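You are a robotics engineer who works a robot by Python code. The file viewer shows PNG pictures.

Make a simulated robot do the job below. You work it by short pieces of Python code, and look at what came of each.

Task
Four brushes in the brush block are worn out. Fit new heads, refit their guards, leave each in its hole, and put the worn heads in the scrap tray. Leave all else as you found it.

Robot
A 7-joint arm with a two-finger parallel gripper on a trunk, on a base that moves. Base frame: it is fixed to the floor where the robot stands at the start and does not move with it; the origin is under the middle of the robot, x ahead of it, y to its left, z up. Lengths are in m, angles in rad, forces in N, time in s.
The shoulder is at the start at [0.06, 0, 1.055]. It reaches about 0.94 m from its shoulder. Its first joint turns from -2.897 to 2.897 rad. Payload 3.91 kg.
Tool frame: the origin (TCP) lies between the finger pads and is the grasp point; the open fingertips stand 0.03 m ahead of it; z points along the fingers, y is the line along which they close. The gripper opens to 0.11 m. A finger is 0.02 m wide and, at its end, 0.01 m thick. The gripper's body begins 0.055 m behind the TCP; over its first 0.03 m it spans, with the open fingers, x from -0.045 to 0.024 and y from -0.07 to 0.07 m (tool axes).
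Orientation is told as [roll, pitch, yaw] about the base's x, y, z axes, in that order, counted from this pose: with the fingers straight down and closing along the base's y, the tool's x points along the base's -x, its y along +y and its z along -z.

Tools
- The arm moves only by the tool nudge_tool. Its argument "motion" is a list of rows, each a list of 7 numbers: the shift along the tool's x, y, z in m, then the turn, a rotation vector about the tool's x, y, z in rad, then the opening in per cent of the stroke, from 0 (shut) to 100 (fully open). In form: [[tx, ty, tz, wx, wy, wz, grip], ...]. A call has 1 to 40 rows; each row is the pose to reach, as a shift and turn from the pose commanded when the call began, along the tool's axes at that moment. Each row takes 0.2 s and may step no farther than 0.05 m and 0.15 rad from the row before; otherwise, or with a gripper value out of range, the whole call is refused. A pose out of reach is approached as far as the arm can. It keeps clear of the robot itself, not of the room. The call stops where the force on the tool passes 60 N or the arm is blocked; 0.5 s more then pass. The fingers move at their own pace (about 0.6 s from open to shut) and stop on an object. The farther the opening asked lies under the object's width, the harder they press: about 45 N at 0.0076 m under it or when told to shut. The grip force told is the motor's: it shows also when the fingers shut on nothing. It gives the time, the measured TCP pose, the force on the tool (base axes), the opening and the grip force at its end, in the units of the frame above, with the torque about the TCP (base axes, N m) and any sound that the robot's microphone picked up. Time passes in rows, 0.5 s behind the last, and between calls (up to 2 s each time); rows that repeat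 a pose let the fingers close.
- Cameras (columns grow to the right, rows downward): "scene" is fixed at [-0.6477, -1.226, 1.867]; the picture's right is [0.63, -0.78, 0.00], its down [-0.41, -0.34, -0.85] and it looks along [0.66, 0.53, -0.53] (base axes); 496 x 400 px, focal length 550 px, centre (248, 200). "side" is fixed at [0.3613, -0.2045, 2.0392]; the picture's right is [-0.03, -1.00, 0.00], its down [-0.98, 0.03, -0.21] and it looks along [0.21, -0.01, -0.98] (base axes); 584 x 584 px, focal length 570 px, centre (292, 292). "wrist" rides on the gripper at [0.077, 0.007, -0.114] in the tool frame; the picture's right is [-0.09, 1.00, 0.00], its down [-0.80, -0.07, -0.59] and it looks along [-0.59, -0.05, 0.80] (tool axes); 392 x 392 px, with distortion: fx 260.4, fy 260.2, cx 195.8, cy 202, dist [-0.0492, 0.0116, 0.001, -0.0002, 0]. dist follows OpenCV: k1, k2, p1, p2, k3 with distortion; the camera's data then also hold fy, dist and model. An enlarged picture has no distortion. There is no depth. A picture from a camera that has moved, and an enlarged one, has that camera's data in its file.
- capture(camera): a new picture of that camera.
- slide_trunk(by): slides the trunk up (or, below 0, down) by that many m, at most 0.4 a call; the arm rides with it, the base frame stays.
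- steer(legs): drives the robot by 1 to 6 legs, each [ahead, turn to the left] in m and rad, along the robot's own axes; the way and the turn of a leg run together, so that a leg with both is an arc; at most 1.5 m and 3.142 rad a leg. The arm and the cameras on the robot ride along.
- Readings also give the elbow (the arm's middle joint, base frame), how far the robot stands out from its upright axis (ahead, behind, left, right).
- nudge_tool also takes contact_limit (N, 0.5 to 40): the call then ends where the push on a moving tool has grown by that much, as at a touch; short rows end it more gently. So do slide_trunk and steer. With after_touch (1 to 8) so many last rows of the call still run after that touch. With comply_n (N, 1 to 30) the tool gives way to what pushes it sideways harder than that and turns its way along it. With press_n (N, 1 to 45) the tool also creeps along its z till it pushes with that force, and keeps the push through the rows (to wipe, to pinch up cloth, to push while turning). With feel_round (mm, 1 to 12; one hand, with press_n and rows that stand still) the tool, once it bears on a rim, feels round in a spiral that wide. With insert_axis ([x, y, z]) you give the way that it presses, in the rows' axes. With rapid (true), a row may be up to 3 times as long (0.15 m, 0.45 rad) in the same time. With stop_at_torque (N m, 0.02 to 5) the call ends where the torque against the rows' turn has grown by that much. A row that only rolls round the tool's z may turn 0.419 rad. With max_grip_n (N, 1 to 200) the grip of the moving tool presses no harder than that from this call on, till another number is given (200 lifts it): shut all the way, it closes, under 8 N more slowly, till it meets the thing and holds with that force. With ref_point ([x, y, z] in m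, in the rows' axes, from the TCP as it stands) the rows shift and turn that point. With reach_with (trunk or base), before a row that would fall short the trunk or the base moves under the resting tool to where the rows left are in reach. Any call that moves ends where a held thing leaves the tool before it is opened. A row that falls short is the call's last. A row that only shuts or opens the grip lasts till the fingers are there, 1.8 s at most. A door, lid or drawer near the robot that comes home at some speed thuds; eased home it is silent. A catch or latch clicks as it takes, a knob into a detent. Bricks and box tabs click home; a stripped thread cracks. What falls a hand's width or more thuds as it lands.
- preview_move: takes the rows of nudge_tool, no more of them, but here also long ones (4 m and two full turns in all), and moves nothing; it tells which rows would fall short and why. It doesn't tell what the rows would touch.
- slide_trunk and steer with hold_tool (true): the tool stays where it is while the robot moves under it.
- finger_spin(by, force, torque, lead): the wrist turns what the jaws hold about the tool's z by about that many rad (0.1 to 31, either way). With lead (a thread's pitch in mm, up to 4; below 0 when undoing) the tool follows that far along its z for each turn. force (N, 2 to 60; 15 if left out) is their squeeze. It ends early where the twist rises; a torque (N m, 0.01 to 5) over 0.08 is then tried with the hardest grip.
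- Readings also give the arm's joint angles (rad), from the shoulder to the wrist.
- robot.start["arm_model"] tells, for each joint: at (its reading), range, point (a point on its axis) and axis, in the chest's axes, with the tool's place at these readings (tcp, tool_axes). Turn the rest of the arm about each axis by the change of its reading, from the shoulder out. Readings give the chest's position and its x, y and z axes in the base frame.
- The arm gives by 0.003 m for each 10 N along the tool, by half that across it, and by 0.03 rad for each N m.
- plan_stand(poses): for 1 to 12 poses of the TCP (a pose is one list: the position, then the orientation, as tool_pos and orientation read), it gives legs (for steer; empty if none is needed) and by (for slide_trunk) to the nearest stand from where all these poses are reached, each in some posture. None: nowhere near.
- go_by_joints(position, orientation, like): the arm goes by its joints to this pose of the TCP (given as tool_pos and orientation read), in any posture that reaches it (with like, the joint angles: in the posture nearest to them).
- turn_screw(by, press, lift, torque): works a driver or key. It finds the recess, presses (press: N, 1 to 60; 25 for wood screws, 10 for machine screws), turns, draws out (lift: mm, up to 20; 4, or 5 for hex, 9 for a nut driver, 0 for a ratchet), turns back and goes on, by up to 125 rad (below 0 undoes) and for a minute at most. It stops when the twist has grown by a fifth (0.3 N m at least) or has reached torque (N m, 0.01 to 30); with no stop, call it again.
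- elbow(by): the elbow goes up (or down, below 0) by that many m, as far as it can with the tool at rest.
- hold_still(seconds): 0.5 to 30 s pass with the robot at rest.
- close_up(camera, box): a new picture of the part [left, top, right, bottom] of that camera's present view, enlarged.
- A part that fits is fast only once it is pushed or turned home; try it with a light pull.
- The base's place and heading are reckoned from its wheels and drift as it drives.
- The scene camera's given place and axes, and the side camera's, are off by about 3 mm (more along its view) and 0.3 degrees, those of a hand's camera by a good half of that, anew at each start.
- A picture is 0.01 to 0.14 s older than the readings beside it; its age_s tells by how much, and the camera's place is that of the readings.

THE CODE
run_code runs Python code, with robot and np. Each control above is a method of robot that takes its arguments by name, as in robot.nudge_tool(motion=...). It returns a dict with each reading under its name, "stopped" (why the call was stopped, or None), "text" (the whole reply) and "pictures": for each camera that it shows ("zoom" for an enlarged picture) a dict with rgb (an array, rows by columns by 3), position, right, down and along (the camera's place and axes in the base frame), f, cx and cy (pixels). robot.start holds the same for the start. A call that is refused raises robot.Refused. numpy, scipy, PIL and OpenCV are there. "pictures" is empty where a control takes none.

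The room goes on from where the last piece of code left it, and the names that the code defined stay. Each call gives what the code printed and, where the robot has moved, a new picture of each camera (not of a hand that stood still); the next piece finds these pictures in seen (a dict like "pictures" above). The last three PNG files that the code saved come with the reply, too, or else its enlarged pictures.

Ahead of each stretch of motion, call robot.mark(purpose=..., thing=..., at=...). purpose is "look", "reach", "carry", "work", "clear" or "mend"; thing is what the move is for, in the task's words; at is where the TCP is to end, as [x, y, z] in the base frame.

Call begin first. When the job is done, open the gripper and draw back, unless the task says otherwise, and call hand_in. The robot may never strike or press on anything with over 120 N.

Request:
begin()

```text
The code runs in /workdir/runs/start0.
clock: 0.0
tool_pos: [0.1452, -0.3861, 1.1471]
orientation: [0.0, 0.0, -0.002]
wrist_force: [1.1, -0.3, -0.4]
ft_torque: [0.02, 0.01, 0.01]
gripper_width: 0.1098
grasp_force: 0.1
joint angles: [1.004, 0.04, -0.36, 1.874, 0.016, 1.23, -1.368]
elbow: [0.0762, -0.0497, 1.4338]
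trunk travel left (down, up): [-0.5, 0.11]
robot x, y, heading: [0.0016, 0.003, 0.002]
stands out: [0.25, 0.25, 0.258, 0.455]
chest position: [-0.0004, -0.0004, 1.0538]
chest axes: [[1.0, 0.0, 0.0], [0.0, 1.0, 0.0], [0.0, 0.0, 1.0]]
at 0 s; pictures: scene, wrist, side
```

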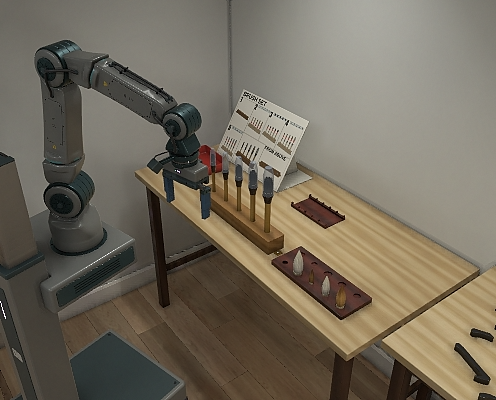

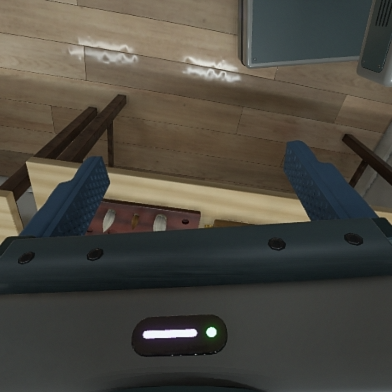

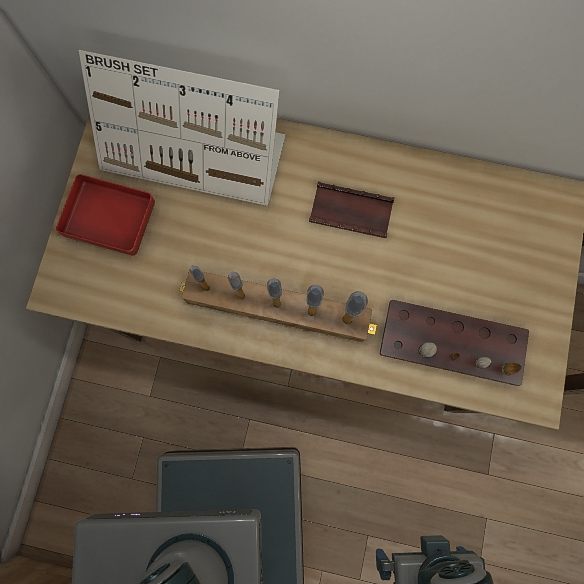

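```python
from PIL import Image
print(robot.start.keys())
print(robot.start['arm_model'])
for k,v in robot.start['pictures'].items():
    print(k,{a:b for a,b in v.items() if a!='rgb'})
def zoom(cam,box,name):
    r=robot.close_up(camera=cam,box=box)
    p=r['pictures']['zoom']
    Image.fromarray(p['rgb']).save(name+'.png')
    print(name,p['rgb'].shape,{a:b for a,b in p.items() if a!='rgb'})
    return p
z1=zoom('side',[70,30,300,220],'z1')
z2=zoom('side',[170,220,390,370],'z2')
z3=zoom('side',[370,270,540,400],'z3')
```

```text
dict_keys(['stopped', 'text', 'clock', 'tool_pos', 'orientation', 'wrist_force', 'ft_torque', 'gripper_width', 'grasp_force', 'joint angles', 'elbow', 'trunk travel left (down, up)', 'robot x, y, heading', 'stands out', 'chest position', 'chest axes', 'pictures', 'arm_model'])
{'at': [1.00409, 0.04014, -0.36024, 1.87396, 0.01518, 1.22993, -1.36904], 'range': [[-2.86234, 2.86234], [-1.46608, 2.05949], [-2.56563, 2.56563], [0.03491, 2.56563], [-2.86234, 2.86234], [-2.00713, 2.00713], [-3.00197, 3.00197]], 'point': [[0.06, 0.0, -0.1599], [0.06, 0.0, 0.0001], [0.0625, -0.0038, 0.114], [0.076, -0.0498, 0.3783], [0.1002, -0.1655, 0.3765], [0.1451, -0.3853, 0.297], [0.1452, -0.3853, 0.227]], 'axis': [[0.0, 0.0, -1.0], [0.8437, 0.5368, 0.0], [0.0216, -0.0339, 0.9992], [0.9786, 0.2053, -0.0142], [0.1888, -0.9234, -0.3342], [0.9797, 0.2003, 0.0002], [0.0002, 0.0, -1.0]], 'slides': [False, False, False, False, False, False, False], 'tcp': [0.1452, -0.3853, 0.092], 'tool_axes': [[-1.0, 0.0001, -0.0002], [0.0001, 1.0, 0.0], [0.0002, 0.0, -1.0]]}
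scene {'position': array([-0.6477, -1.226 ,  1.867 ]), 'right': array([ 0.6303, -0.7764,  0.    ]), 'down': array([-0.4126, -0.335 , -0.8471]), 'along': array([ 0.6576,  0.5339, -0.5315]), 'f': 549.5, 'cx': 248.0, 'cy': 200.0, 'age_s': 0.102}
wrist {'position': array([ 0.068 , -0.3797,  1.2606]), 'right': array([8.810e-02, 9.961e-01, 3.000e-04]), 'down': array([ 0.8009, -0.0711,  0.5946]), 'along': array([ 0.5923, -0.0522, -0.804 ]), 'f': 260.4, 'cx': 195.8, 'cy': 202.0, 'fy': 260.2, 'dist': array([-0.0492,  0.0116,  0.001 , -0.0002,  0.    ]), 'model': 'radial', 'age_s': 0.08}
side {'position': array([ 0.3613, -0.2045,  2.0392]), 'right': array([-0.0265, -0.9996,  0.    ]), 'down': array([-0.9774,  0.0259, -0.2097]), 'along': array([ 0.2096, -0.0056, -0.9778]), 'f': 570.3, 'cx': 292.0, 'cy': 292.0, 'age_s': 0.102}
z1 (584, 584, 3) {'position': array([ 0.3613, -0.2045,  2.0392]), 'right': array([-0.0265, -0.9996,  0.    ]), 'down': array([-0.9774,  0.0259, -0.2097]), 'along': array([ 0.2096, -0.0056, -0.9778]), 'f': 1448.1, 'cx': 563.7, 'cy': 716.0, 'age_s': 0.102}
z2 (584, 584, 3) {'position': array([ 0.3613, -0.2045,  2.0392]), 'right': array([-0.0265, -0.9996,  0.    ]), 'down': array([-0.9774,  0.0259, -0.2097]), 'along': array([ 0.2096, -0.0056, -0.9778]), 'f': 1513.9, 'cx': 323.9, 'cy': 284.0, 'age_s': 0.102}
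z3 (584, 584, 3) {'position': array([ 0.3613, -0.2045,  2.0392]), 'right': array([-0.0265, -0.9996,  0.    ]), 'down': array([-0.9774,  0.0259, -0.2097]), 'along': array([ 0.2096, -0.0056, -0.9778]), 'f': 1959.2, 'cx': -268.0, 'cy': 144.3, 'age_s': 0.102}
at 0 s; pictures: z1.png, z2.png, z3.png
```

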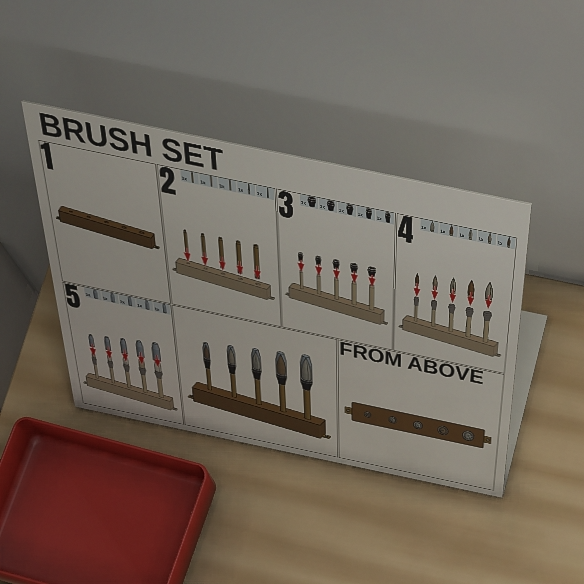

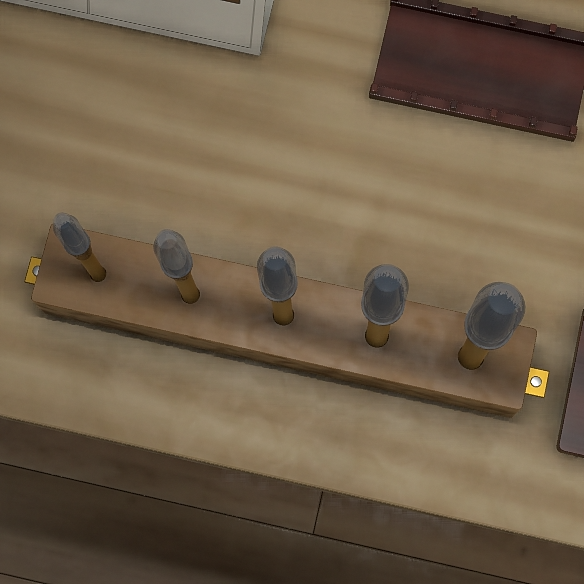

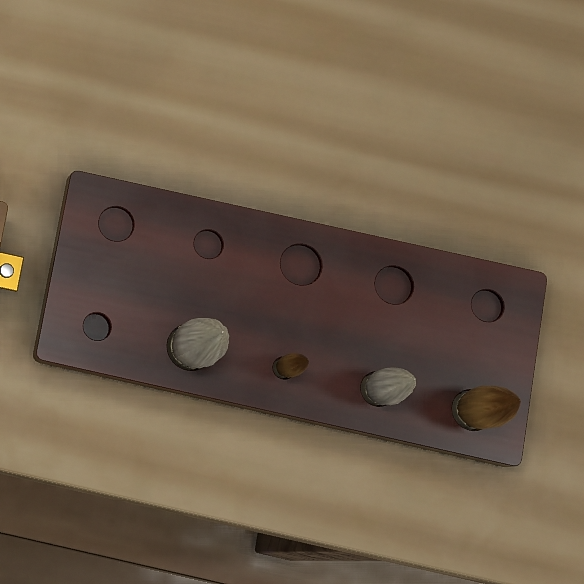

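```python
z1=zoom('side',[130,75,230,175],'z1')
z2=zoom('side',[190,90,290,190],'z2')
z3=zoom('side',[90,110,210,210],'z3')
```

```text
z1 (584, 584, 3) {'position': array([ 0.3613, -0.2045,  2.0392]), 'right': array([-0.0265, -0.9996,  0.    ]), 'down': array([-0.9774,  0.0259, -0.2097]), 'along': array([ 0.2096, -0.0056, -0.9778]), 'f': 3330.6, 'cx': 946.1, 'cy': 1267.3, 'age_s': 0.102}
z2 (584, 584, 3) {'position': array([ 0.3613, -0.2045,  2.0392]), 'right': array([-0.0265, -0.9996,  0.    ]), 'down': array([-0.9774,  0.0259, -0.2097]), 'along': array([ 0.2096, -0.0056, -0.9778]), 'f': 3330.6, 'cx': 595.7, 'cy': 1179.7, 'age_s': 0.102}
z3 (584, 584, 3) {'position': array([ 0.3613, -0.2045,  2.0392]), 'right': array([-0.0265, -0.9996,  0.    ]), 'down': array([-0.9774,  0.0259, -0.2097]), 'along': array([ 0.2096, -0.0056, -0.9778]), 'f': 2775.5, 'cx': 983.1, 'cy': 934.4, 'age_s': 0.102}
at 0 s; pictures: z1.png, z2.png, z3.png
```

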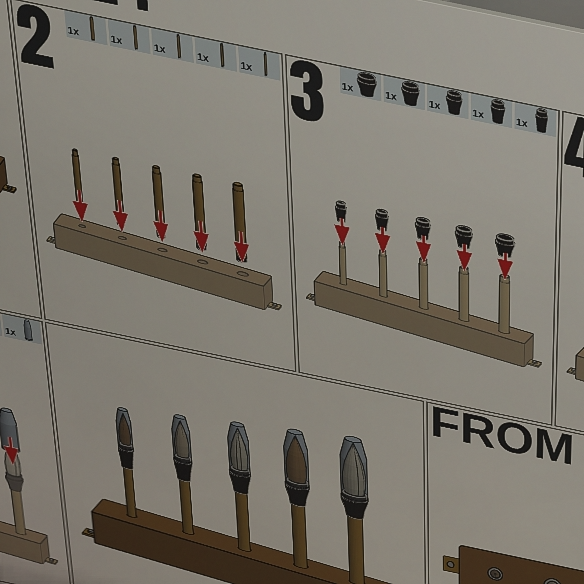

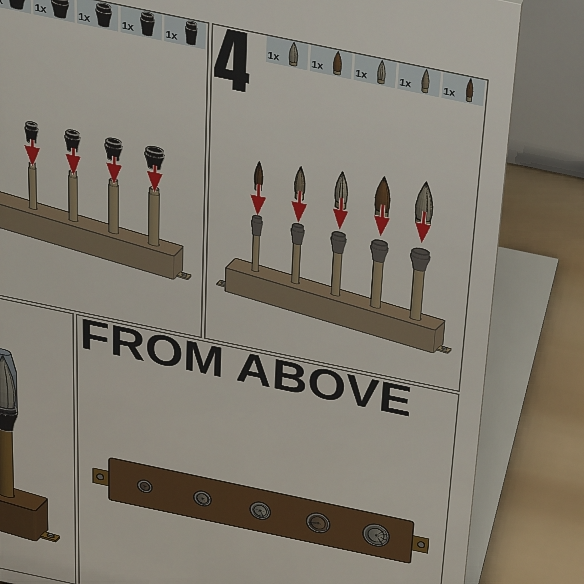

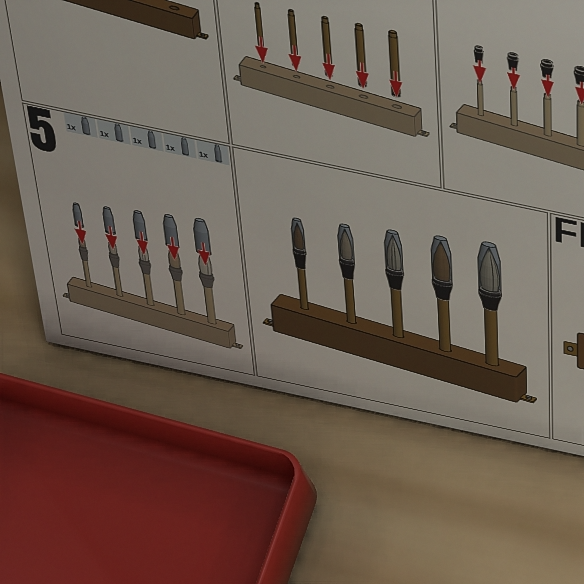

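```python
z1=zoom('scene',[195,140,295,260],'z1')
z2=zoom('scene',[270,230,380,330],'z2')
z3=zoom('scene',[215,80,325,200],'z3')
```

```text
z1 (400, 496, 3) {'position': array([-0.6477, -1.226 ,  1.867 ]), 'right': array([ 0.6303, -0.7764,  0.    ]), 'down': array([-0.4126, -0.335 , -0.8471]), 'along': array([ 0.6576,  0.5339, -0.5315]), 'f': 1831.7, 'cx': 258.0, 'cy': 200.0, 'age_s': 0.102}
z2 (400, 496, 3) {'position': array([-0.6477, -1.226 ,  1.867 ]), 'right': array([ 0.6303, -0.7764,  0.    ]), 'down': array([-0.4126, -0.335 , -0.8471]), 'along': array([ 0.6576,  0.5339, -0.5315]), 'f': 2198.0, 'cx': -60.0, 'cy': -120.0, 'age_s': 0.102}
z3 (400, 496, 3) {'position': array([-0.6477, -1.226 ,  1.867 ]), 'right': array([ 0.6303, -0.7764,  0.    ]), 'down': array([-0.4126, -0.335 , -0.8471]), 'along': array([ 0.6576,  0.5339, -0.5315]), 'f': 1831.7, 'cx': 174.7, 'cy': 400.0, 'age_s': 0.102}
at 0 s; pictures: z1.png, z2.png, z3.png
```

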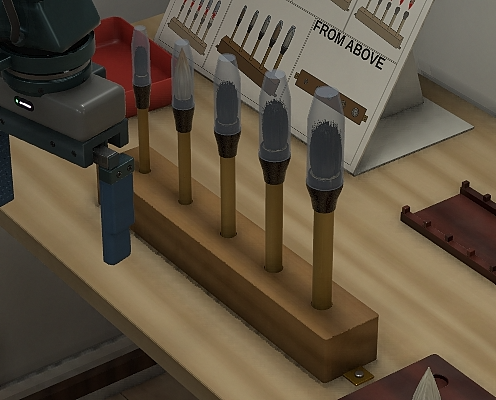

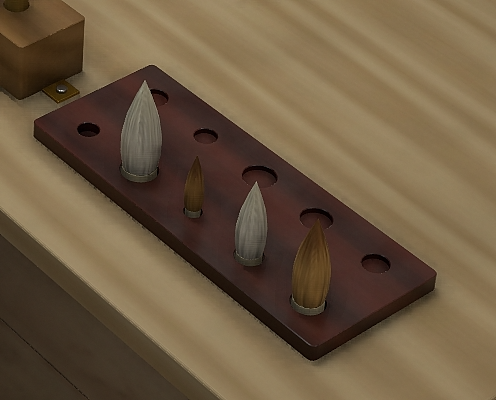

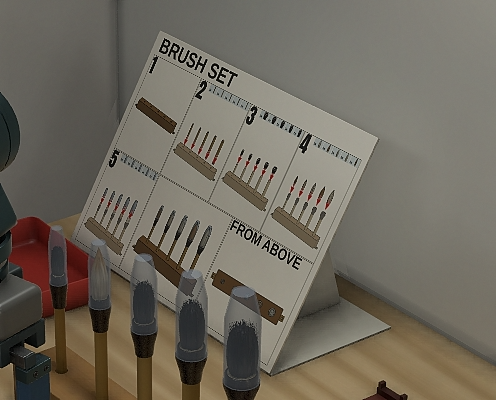

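```python
import cv2
def zoom(cam,box,name,up=1):
    r=robot.close_up(camera=cam,box=box)
    p=r['pictures']['zoom']
    im=p['rgb']
    if up!=1:
        im=cv2.resize(im,None,fx=up,fy=up,interpolation=cv2.INTER_CUBIC)
        p=dict(p); p['rgb']=im; p['f']*=up; p['cx']=(p['cx'])*up; p['cy']=(p['cy'])*up
    Image.fromarray(im).save(name+'.png')
    print(name,im.shape,p['f'],p['cx'],p['cy'])
    return p
sA=zoom('scene',[195,140,277,206],'z1',2)
sB=zoom('scene',[220,158,302,224],'z2',2)
sC=zoom('scene',[220,195,302,261],'z3',2)
```

```text
z1 (800, 992, 3) 6647.6 641.2 726.6
z2 (800, 992, 3) 6647.6 338.8 508.8
z3 (800, 992, 3) 6647.6 338.8 61.2
at 0 s; pictures: z1.png, z2.png, z3.png
```

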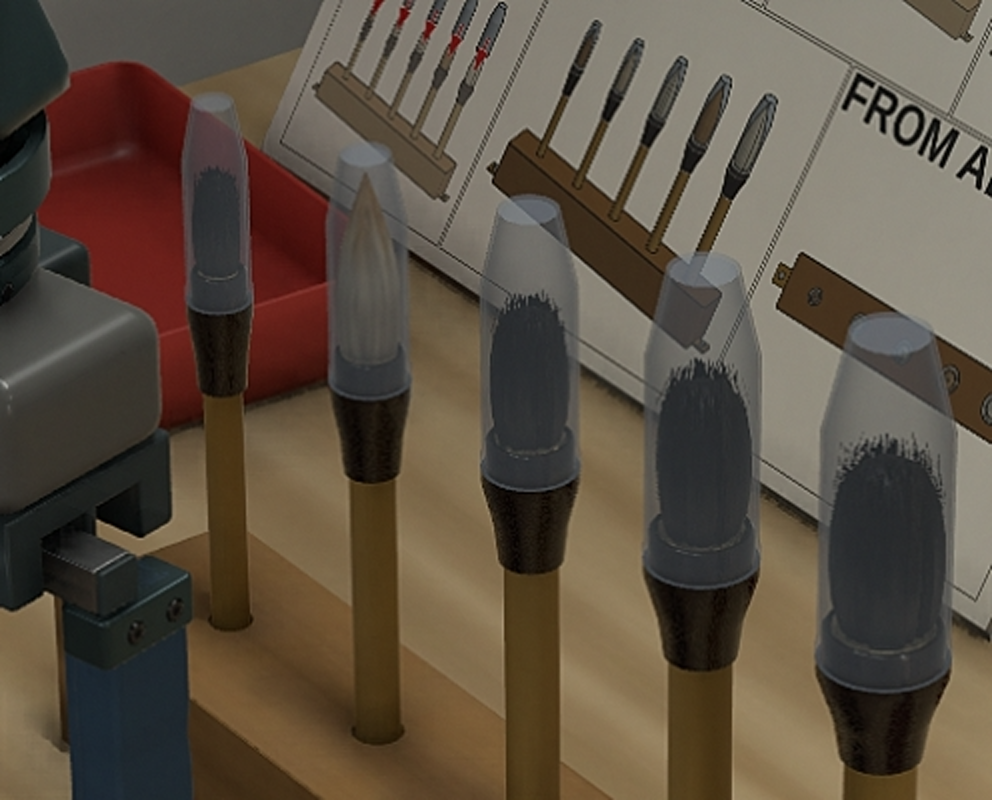

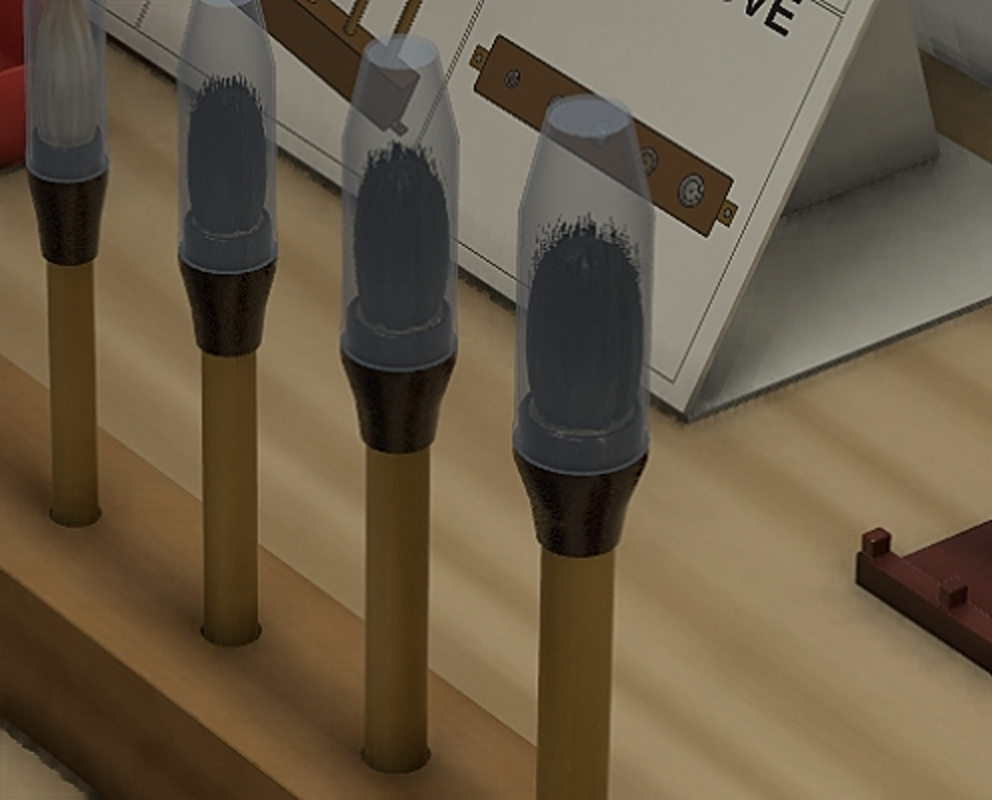

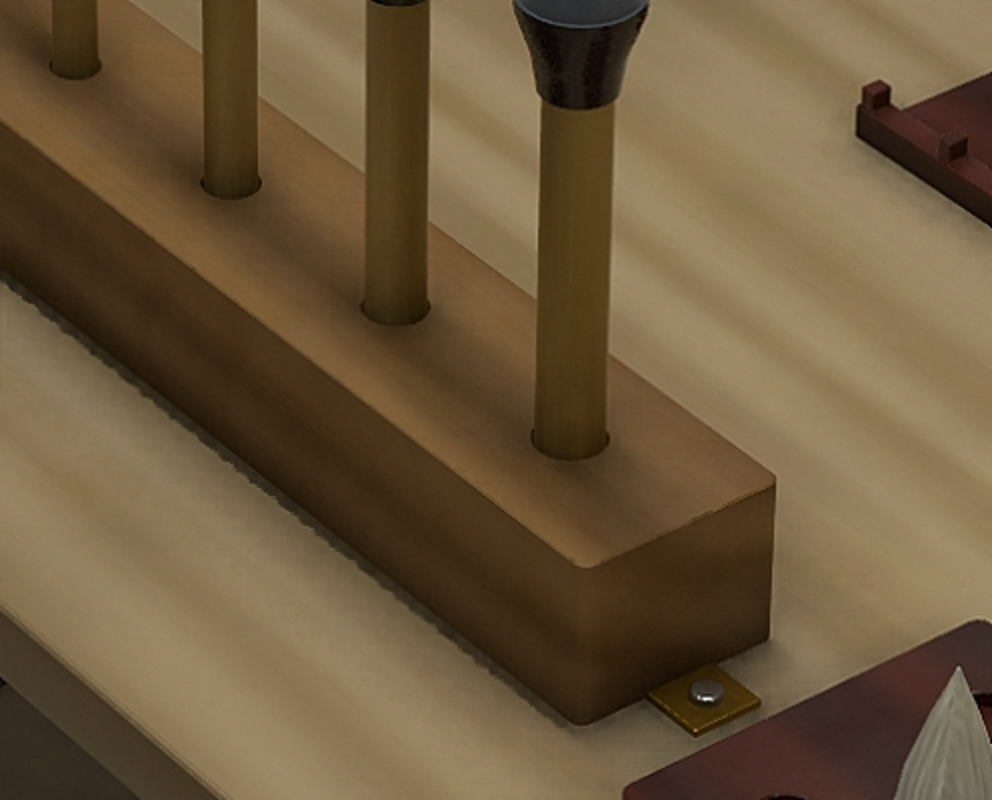

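```python
tA=zoom('side',[170,235,267,332],'z1',2)
tB=zoom('side',[240,250,337,347],'z2',2)
tC=zoom('side',[295,265,392,362],'z3',2)
```

```text
z1 (1168, 1168, 3) 6867.2 1469.0 686.4
z2 (1168, 1168, 3) 6867.2 626.2 505.8
z3 (1168, 1168, 3) 6867.2 -36.2 325.2
at 0 s; pictures: z1.png, z2.png, z3.png
```

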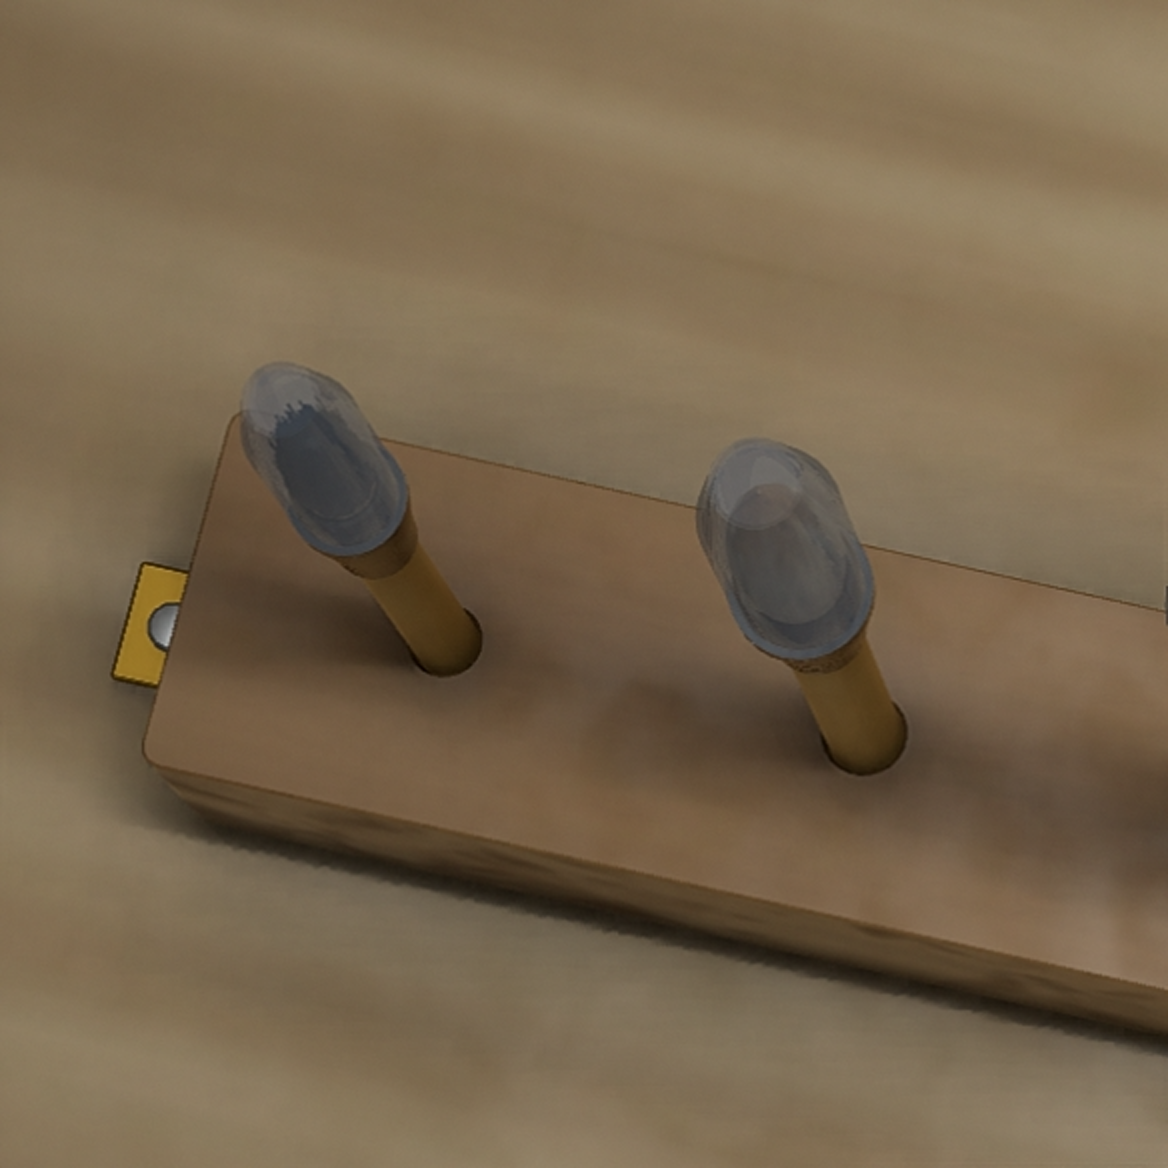

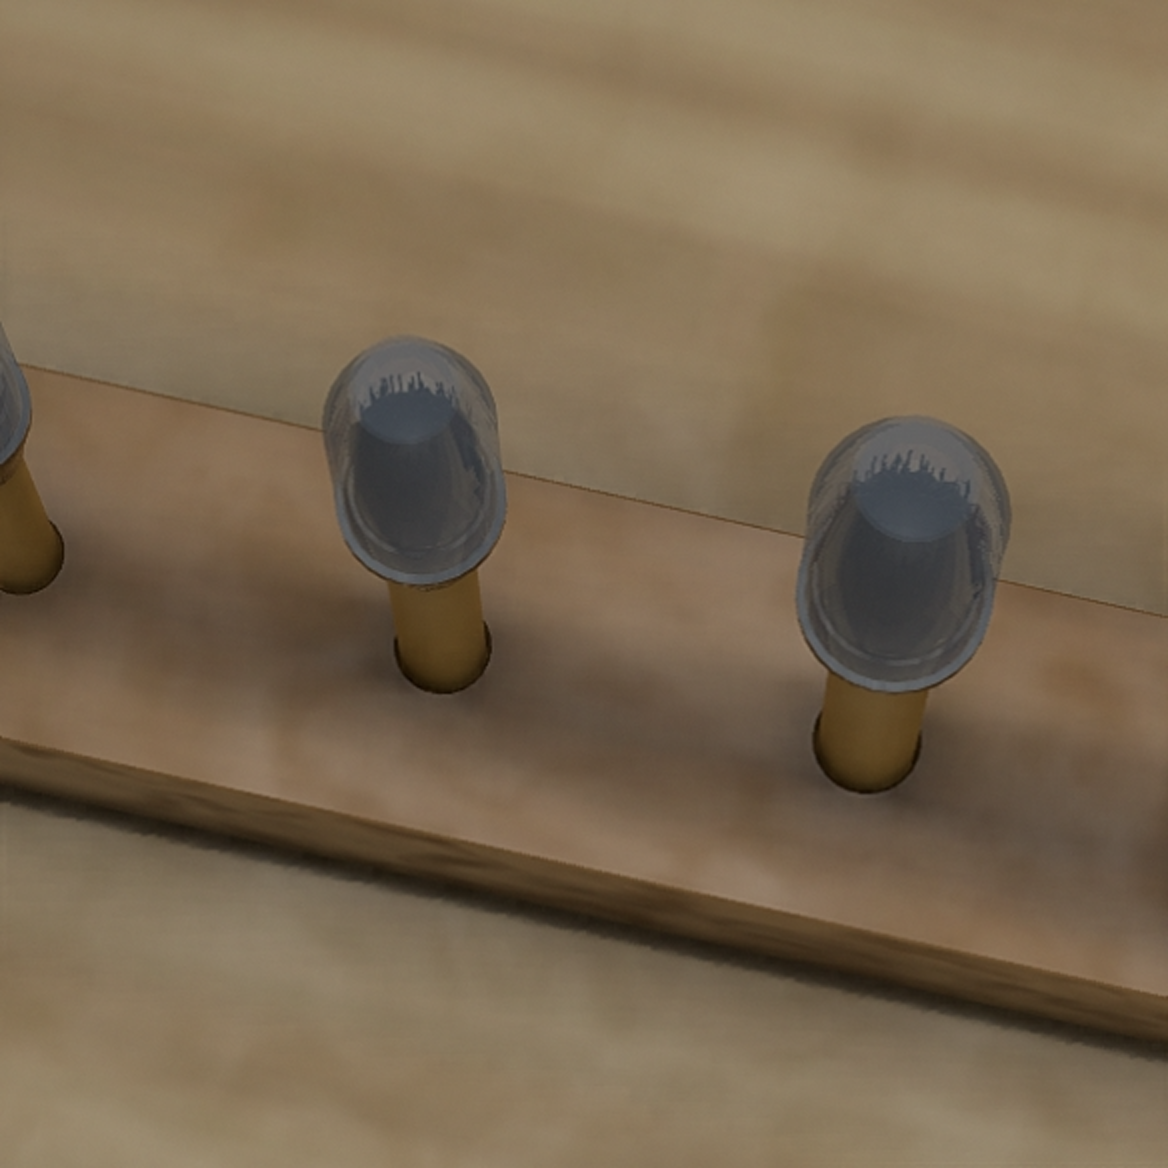

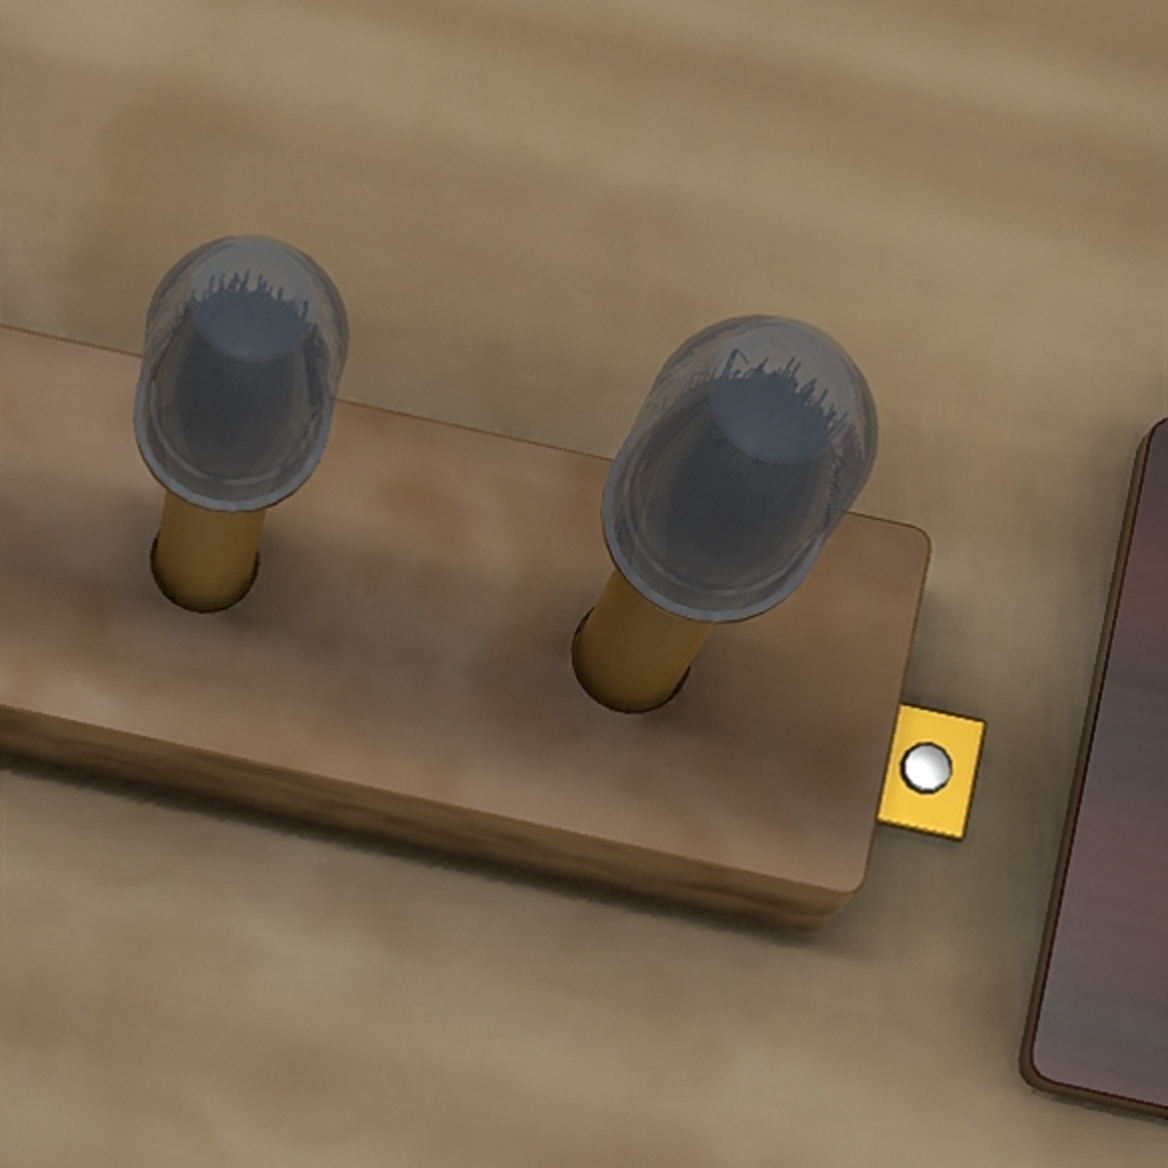

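```python
tD=zoom('side',[375,290,472,387],'z1',2)
tE=zoom('side',[440,295,537,392],'z2',2)
sD=zoom('scene',[275,243,357,309],'z3',2)
```

```text
z1 (1168, 1168, 3) 6867.2 -999.4 24.0
z2 (1168, 1168, 3) 6867.2 -1782.2 -36.2
z3 (800, 992, 3) 6647.6 -326.6 -519.4
at 0 s; pictures: z1.png, z2.png, z3.png
```

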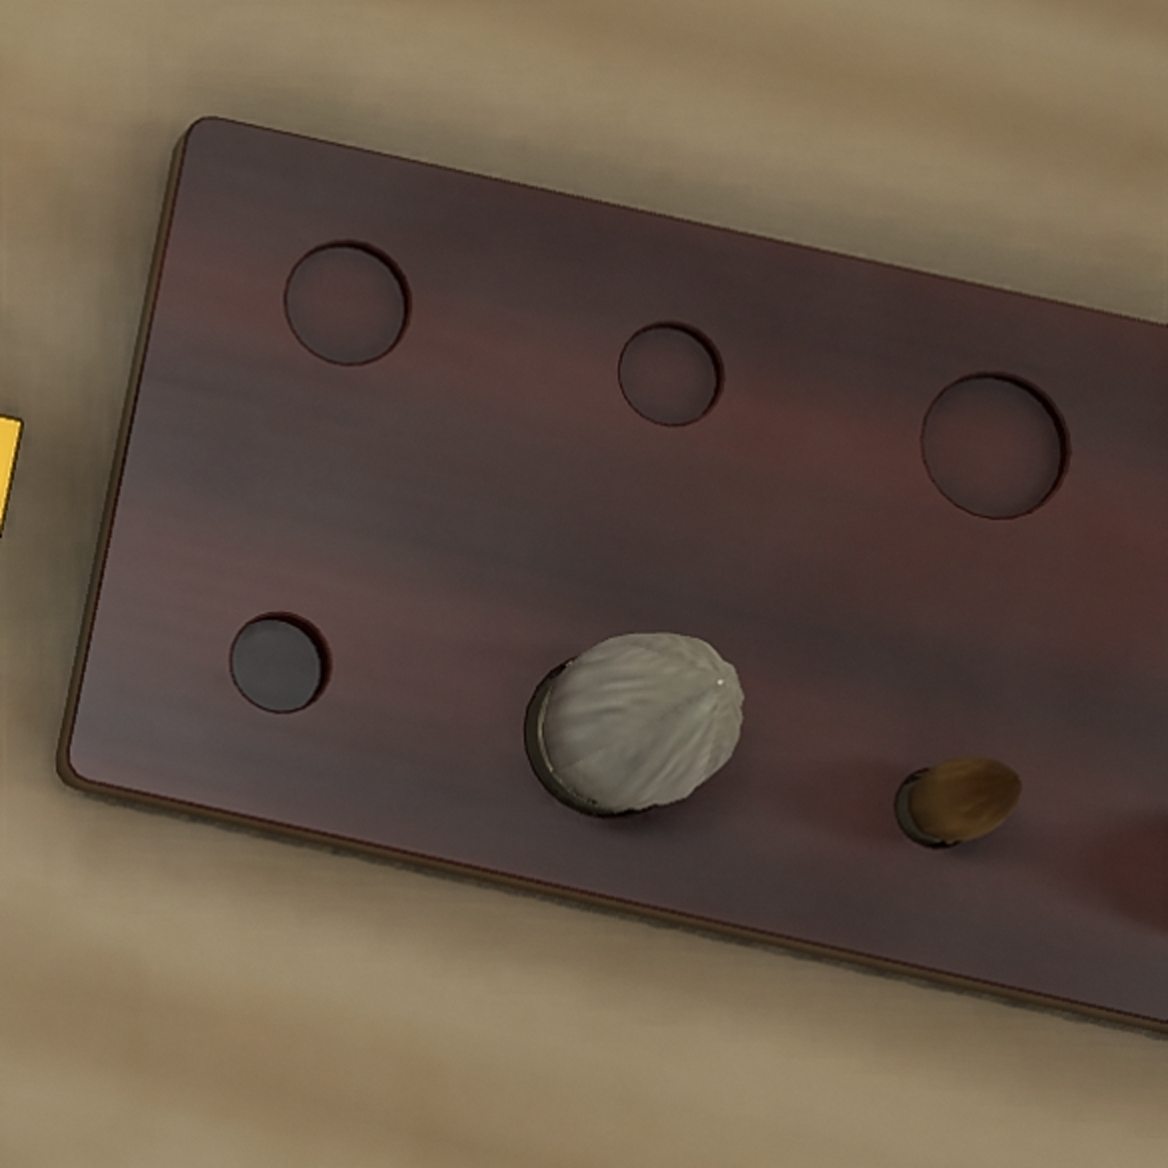

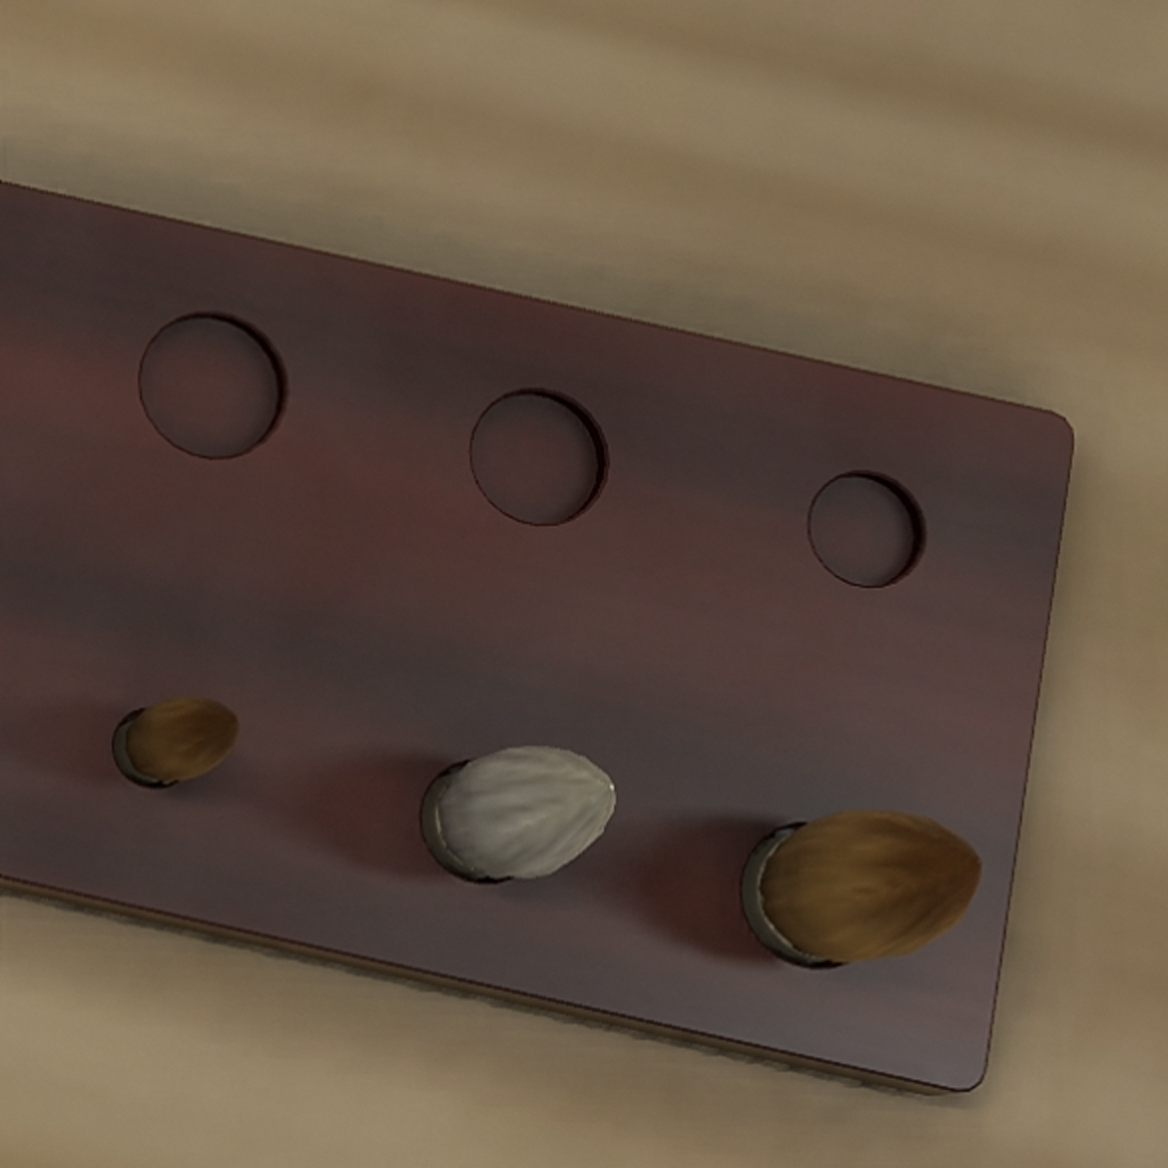

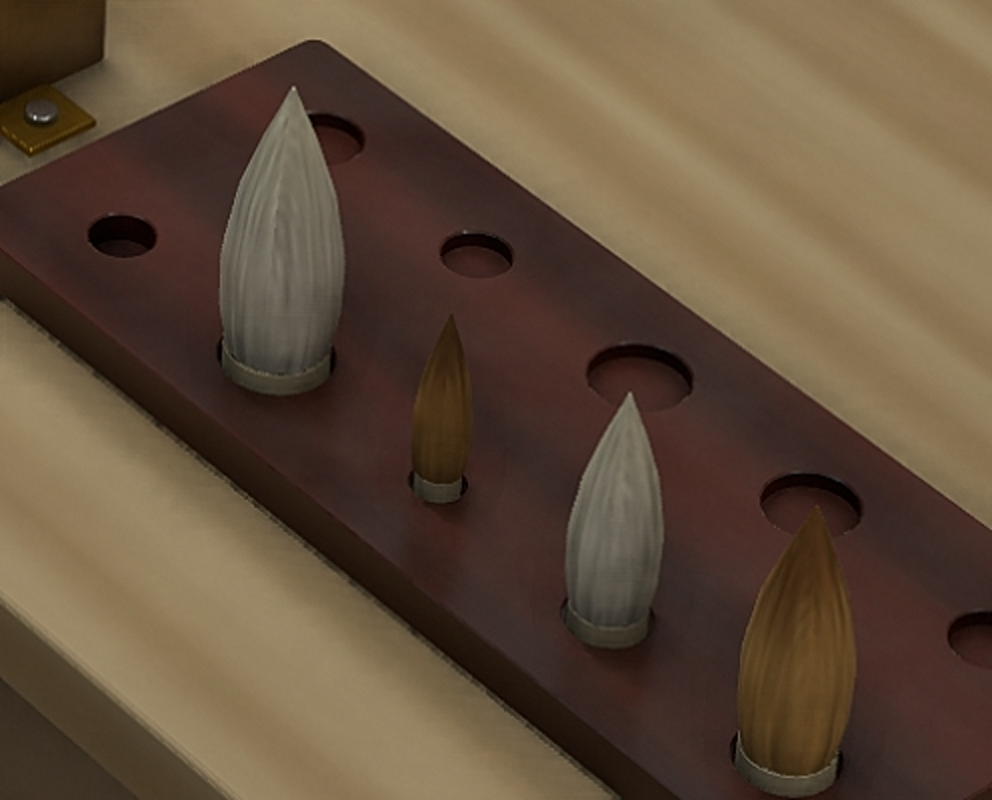

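```python
np.set_printoptions(precision=4,suppress=True,linewidth=150)
def ray(p,u,v):
    d=p['along']+p['right']*(u-p['cx'])/p['f']+p['down']*(v-p['cy'])/p['f']
    return np.array(p['position']),d/np.linalg.norm(d)
def tri(*obs):
    A=np.zeros((3,3));b=np.zeros(3);rs=[]
    for p,u,v in obs:
        o,d=ray(p,u,v);M=np.eye(3)-np.outer(d,d);A+=M;b+=M@o;rs.append((o,M))
    X=np.linalg.solve(A,b)
    return X,[round(float(np.linalg.norm(M@(X-o))),4) for o,M in rs]
def onz(p,u,v,z):
    o,d=ray(p,u,v);return o+d*(z-o[2])/d[2]
def proj(p,X):
    d=np.array(X)-p['position'];w=d@p['along']
    return np.array([p['cx']+p['f']*(d@p['right'])/w,p['cy']+p['f']*(d@p['down'])/w])
def scale(p,X):
    return ((np.array(X)-p['position'])@p['along'])/p['f']
pts={
'hole1':[(tA,446,640),(sA,231,619)],
'hole2':[(tA,864,733),(sA,378,731)],
'hole3':[(tB,443,647),(sC,232,183)],
'hole4':[(tC,205,560),(sC,396,307)],
'hole5':[(tC,631,655),(sC,570,439)],
'top1':[(tA,279,398),(sA,212,103)],
'top2':[(tA,759,484),(sA,365,154)],
'top3':[(tB,405,394),(sA,528,210)],
'top4':[(tC,250,302),(sA,703,271)],
'top5':[(tC,776,397),(sA,891,335)],
'screw':[(tC,926,767),(sC,706,690)],
'tip5':[(tD,720,682),(sD,294,87)],
'tip1':[(tD,1019,777),(sD,451,314)],
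'tip3':[(tE,612,788),(sD,630,392)],
'tip4':[(tE,980,862),(sD,817,504)],
'rk0':[(tD,281,662),(sD,122,236)],
'rk1':[(tD,671,373),(sD,476,254)],
'rk2':[(tD,995,445),(sD,639,377)],
'rk3':[(tE,539,457),(sD,811,505)],
}
P={}
for k,o in pts.items():
    X,e=tri(*o);P[k]=X;print(k,X,e,'mm/px',round(scale(o[0][0],X)*1e3,4),round(scale(o[1][0],X)*1e3,4))
```

```text
hole1 [ 0.6382 -0.0218  0.8039] [0.0023, 0.0023] mm/px 0.1842 0.3089
hole2 [ 0.6189 -0.0986  0.8029] [0.0023, 0.0023] mm/px 0.1838 0.3009
hole3 [ 0.5993 -0.1759  0.8024] [0.0021, 0.0021] mm/px 0.1833 0.2928
hole4 [ 0.5799 -0.253   0.802 ] [0.0021, 0.0021] mm/px 0.1829 0.2847
hole5 [ 0.5604 -0.3302  0.8013] [0.0021, 0.0021] mm/px 0.1824 0.2767
top1 [ 0.6385 -0.0213  0.9813] [0.002, 0.002] mm/px 0.1589 0.2948
top2 [ 0.6183 -0.0992  0.9978] [0.002, 0.002] mm/px 0.156 0.2852
top3 [ 0.5986 -0.1759  1.0131] [0.0015, 0.0015] mm/px 0.1533 0.2759
top4 [ 0.5795 -0.2525  1.0279] [0.0013, 0.0013] mm/px 0.1507 0.2667
top5 [ 0.5601 -0.3294  1.0433] [0.0009, 0.0009] mm/px 0.148 0.2573
screw [ 0.5454 -0.3899  0.752 ] [0.0022, 0.0022] mm/px 0.1891 0.2743
tip5 [ 0.4905 -0.5056  0.8478] [0.0019, 0.0019] mm/px 0.1738 0.2519
tip1 [ 0.4755 -0.5655  0.815 ] [0.0022, 0.0022] mm/px 0.1781 0.2483
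tip3 [ 0.46   -0.6255  0.8317] [0.0019, 0.0019] mm/px 0.1753 0.2406
tip4 [ 0.4449 -0.6855  0.8393] [0.0019, 0.0019] mm/px 0.1738 0.2337
rk0 [ 0.5056 -0.4458  0.7607] [0.0023, 0.0023] mm/px 0.1866 0.2652
rk1 [ 0.5582 -0.5228  0.7609] [0.0022, 0.0022] mm/px 0.1883 0.2642
rk2 [ 0.5431 -0.5828  0.7603] [0.0022, 0.0022] mm/px 0.188 0.2579
rk3 [ 0.5279 -0.6429  0.7601] [0.0021, 0.0021] mm/px 0.1876 0.2516
at 0 s; pictures: none, as the robot has not moved
```

```python
S0=robot.start['pictures']['side'];C0=robot.start['pictures']['scene']
tF=zoom('side',[48,160,165,277],'z1',2)
for n,(u,v) in dict(e0=(27,309),e1=(558,428)).items(): print(n,onz(S0,u,v,0.749))
def zon(p,v,xy):
    zs=np.linspace(0.7,1.2,5001);vs=np.array([proj(p,[xy[0],xy[1],z])[1] for z in zs]);return zs[np.argmin(abs(vs-v))]
# axis points from the scene camera alone
for i,(vt,vb,w,vw,vf) in enumerate([(103,298,68,170,278),(154,381,82,175,355),(210,468,99,300,437),(271,560,118,367,527),(335,660,137,450,622)],1):
    X=P['top%d'%i]
    print(i,'top',zon(sA,vt,X),'bot',zon(sA,vb,X),'dia',w*scale(sA,[X[0],X[1],X[2]-.06]),'worn top',zon(sA,vw,X),'ferr top',zon(sA,vf,X))
from scipy.spatial.transform import Rotation as Rot
AM=robot.start['arm_model']
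def fk(q):
    T=np.eye(4);pts=[]
    for i in range(7):
        a=np.array(AM['axis'][i],float);a/=np.linalg.norm(a);p=np.array(AM['point'][i])
        pts.append(T[:3,:3]@p+T[:3,3])
        R=Rot.from_rotvec(a*(q[i]-AM['at'][i])).as_matrix();M=np.eye(4);M[:3,:3]=R;M[:3,3]=p-R@p;T=T@M
    return T[:3,:3]@np.array(AM['tcp'])+T[:3,3],T[:3,:3]@np.array(AM['tool_axes']).T,pts
for yaw in (1.325,-1.817,-0.246):
    print(yaw,robot.plan_stand(poses=[[0.445,-0.686,0.80,0,0,yaw],[0.445,-0.686,0.95,0,0,yaw],[0.56,-0.33,1.15,0,0,yaw],[0.638,-0.02,0.94,0,0,yaw],[0.80,0.18,0.82,0,0,yaw]])['text'])
```

```text
z1 (1168, 1168, 3) 5693.4 2435.8 1317.8
e0 [0.6141 0.3982 0.749 ]
e1 [ 0.3163 -0.789   0.749 ]
1 top 0.9811 bot 0.9158999999999999 dia 0.02037322180788765 worn top 0.959 ferr top 0.9227
2 top 0.9974999999999999 bot 0.9235 dia 0.023783107681395292 worn top 0.9907999999999999 ferr top 0.9321999999999999
3 top 1.0129 bot 0.9309 dia 0.02778844864833017 worn top 0.9847999999999999 ferr top 0.941
4 top 1.0276999999999998 bot 0.9380999999999999 dia 0.03203328338604431 worn top 0.9984999999999999 ferr top 0.9486
5 top 1.0431 bot 0.945 dia 0.03591383738244294 worn top 1.0091 ferr top 0.9568
1.325 legs: [[0.0, -0.464], [0.3354, 0.0], [0.0, 0.464]]
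by: 0.0
-1.817 legs: [[0.0, -0.464], [0.3354, 0.0], [0.0, 0.464]]
by: 0.0
-0.246 legs: [[0.0, -0.464], [0.3354, 0.0], [0.0, 0.464]]
by: 0.0
at 0 s; pictures: scene, wrist, side, z1.png
```

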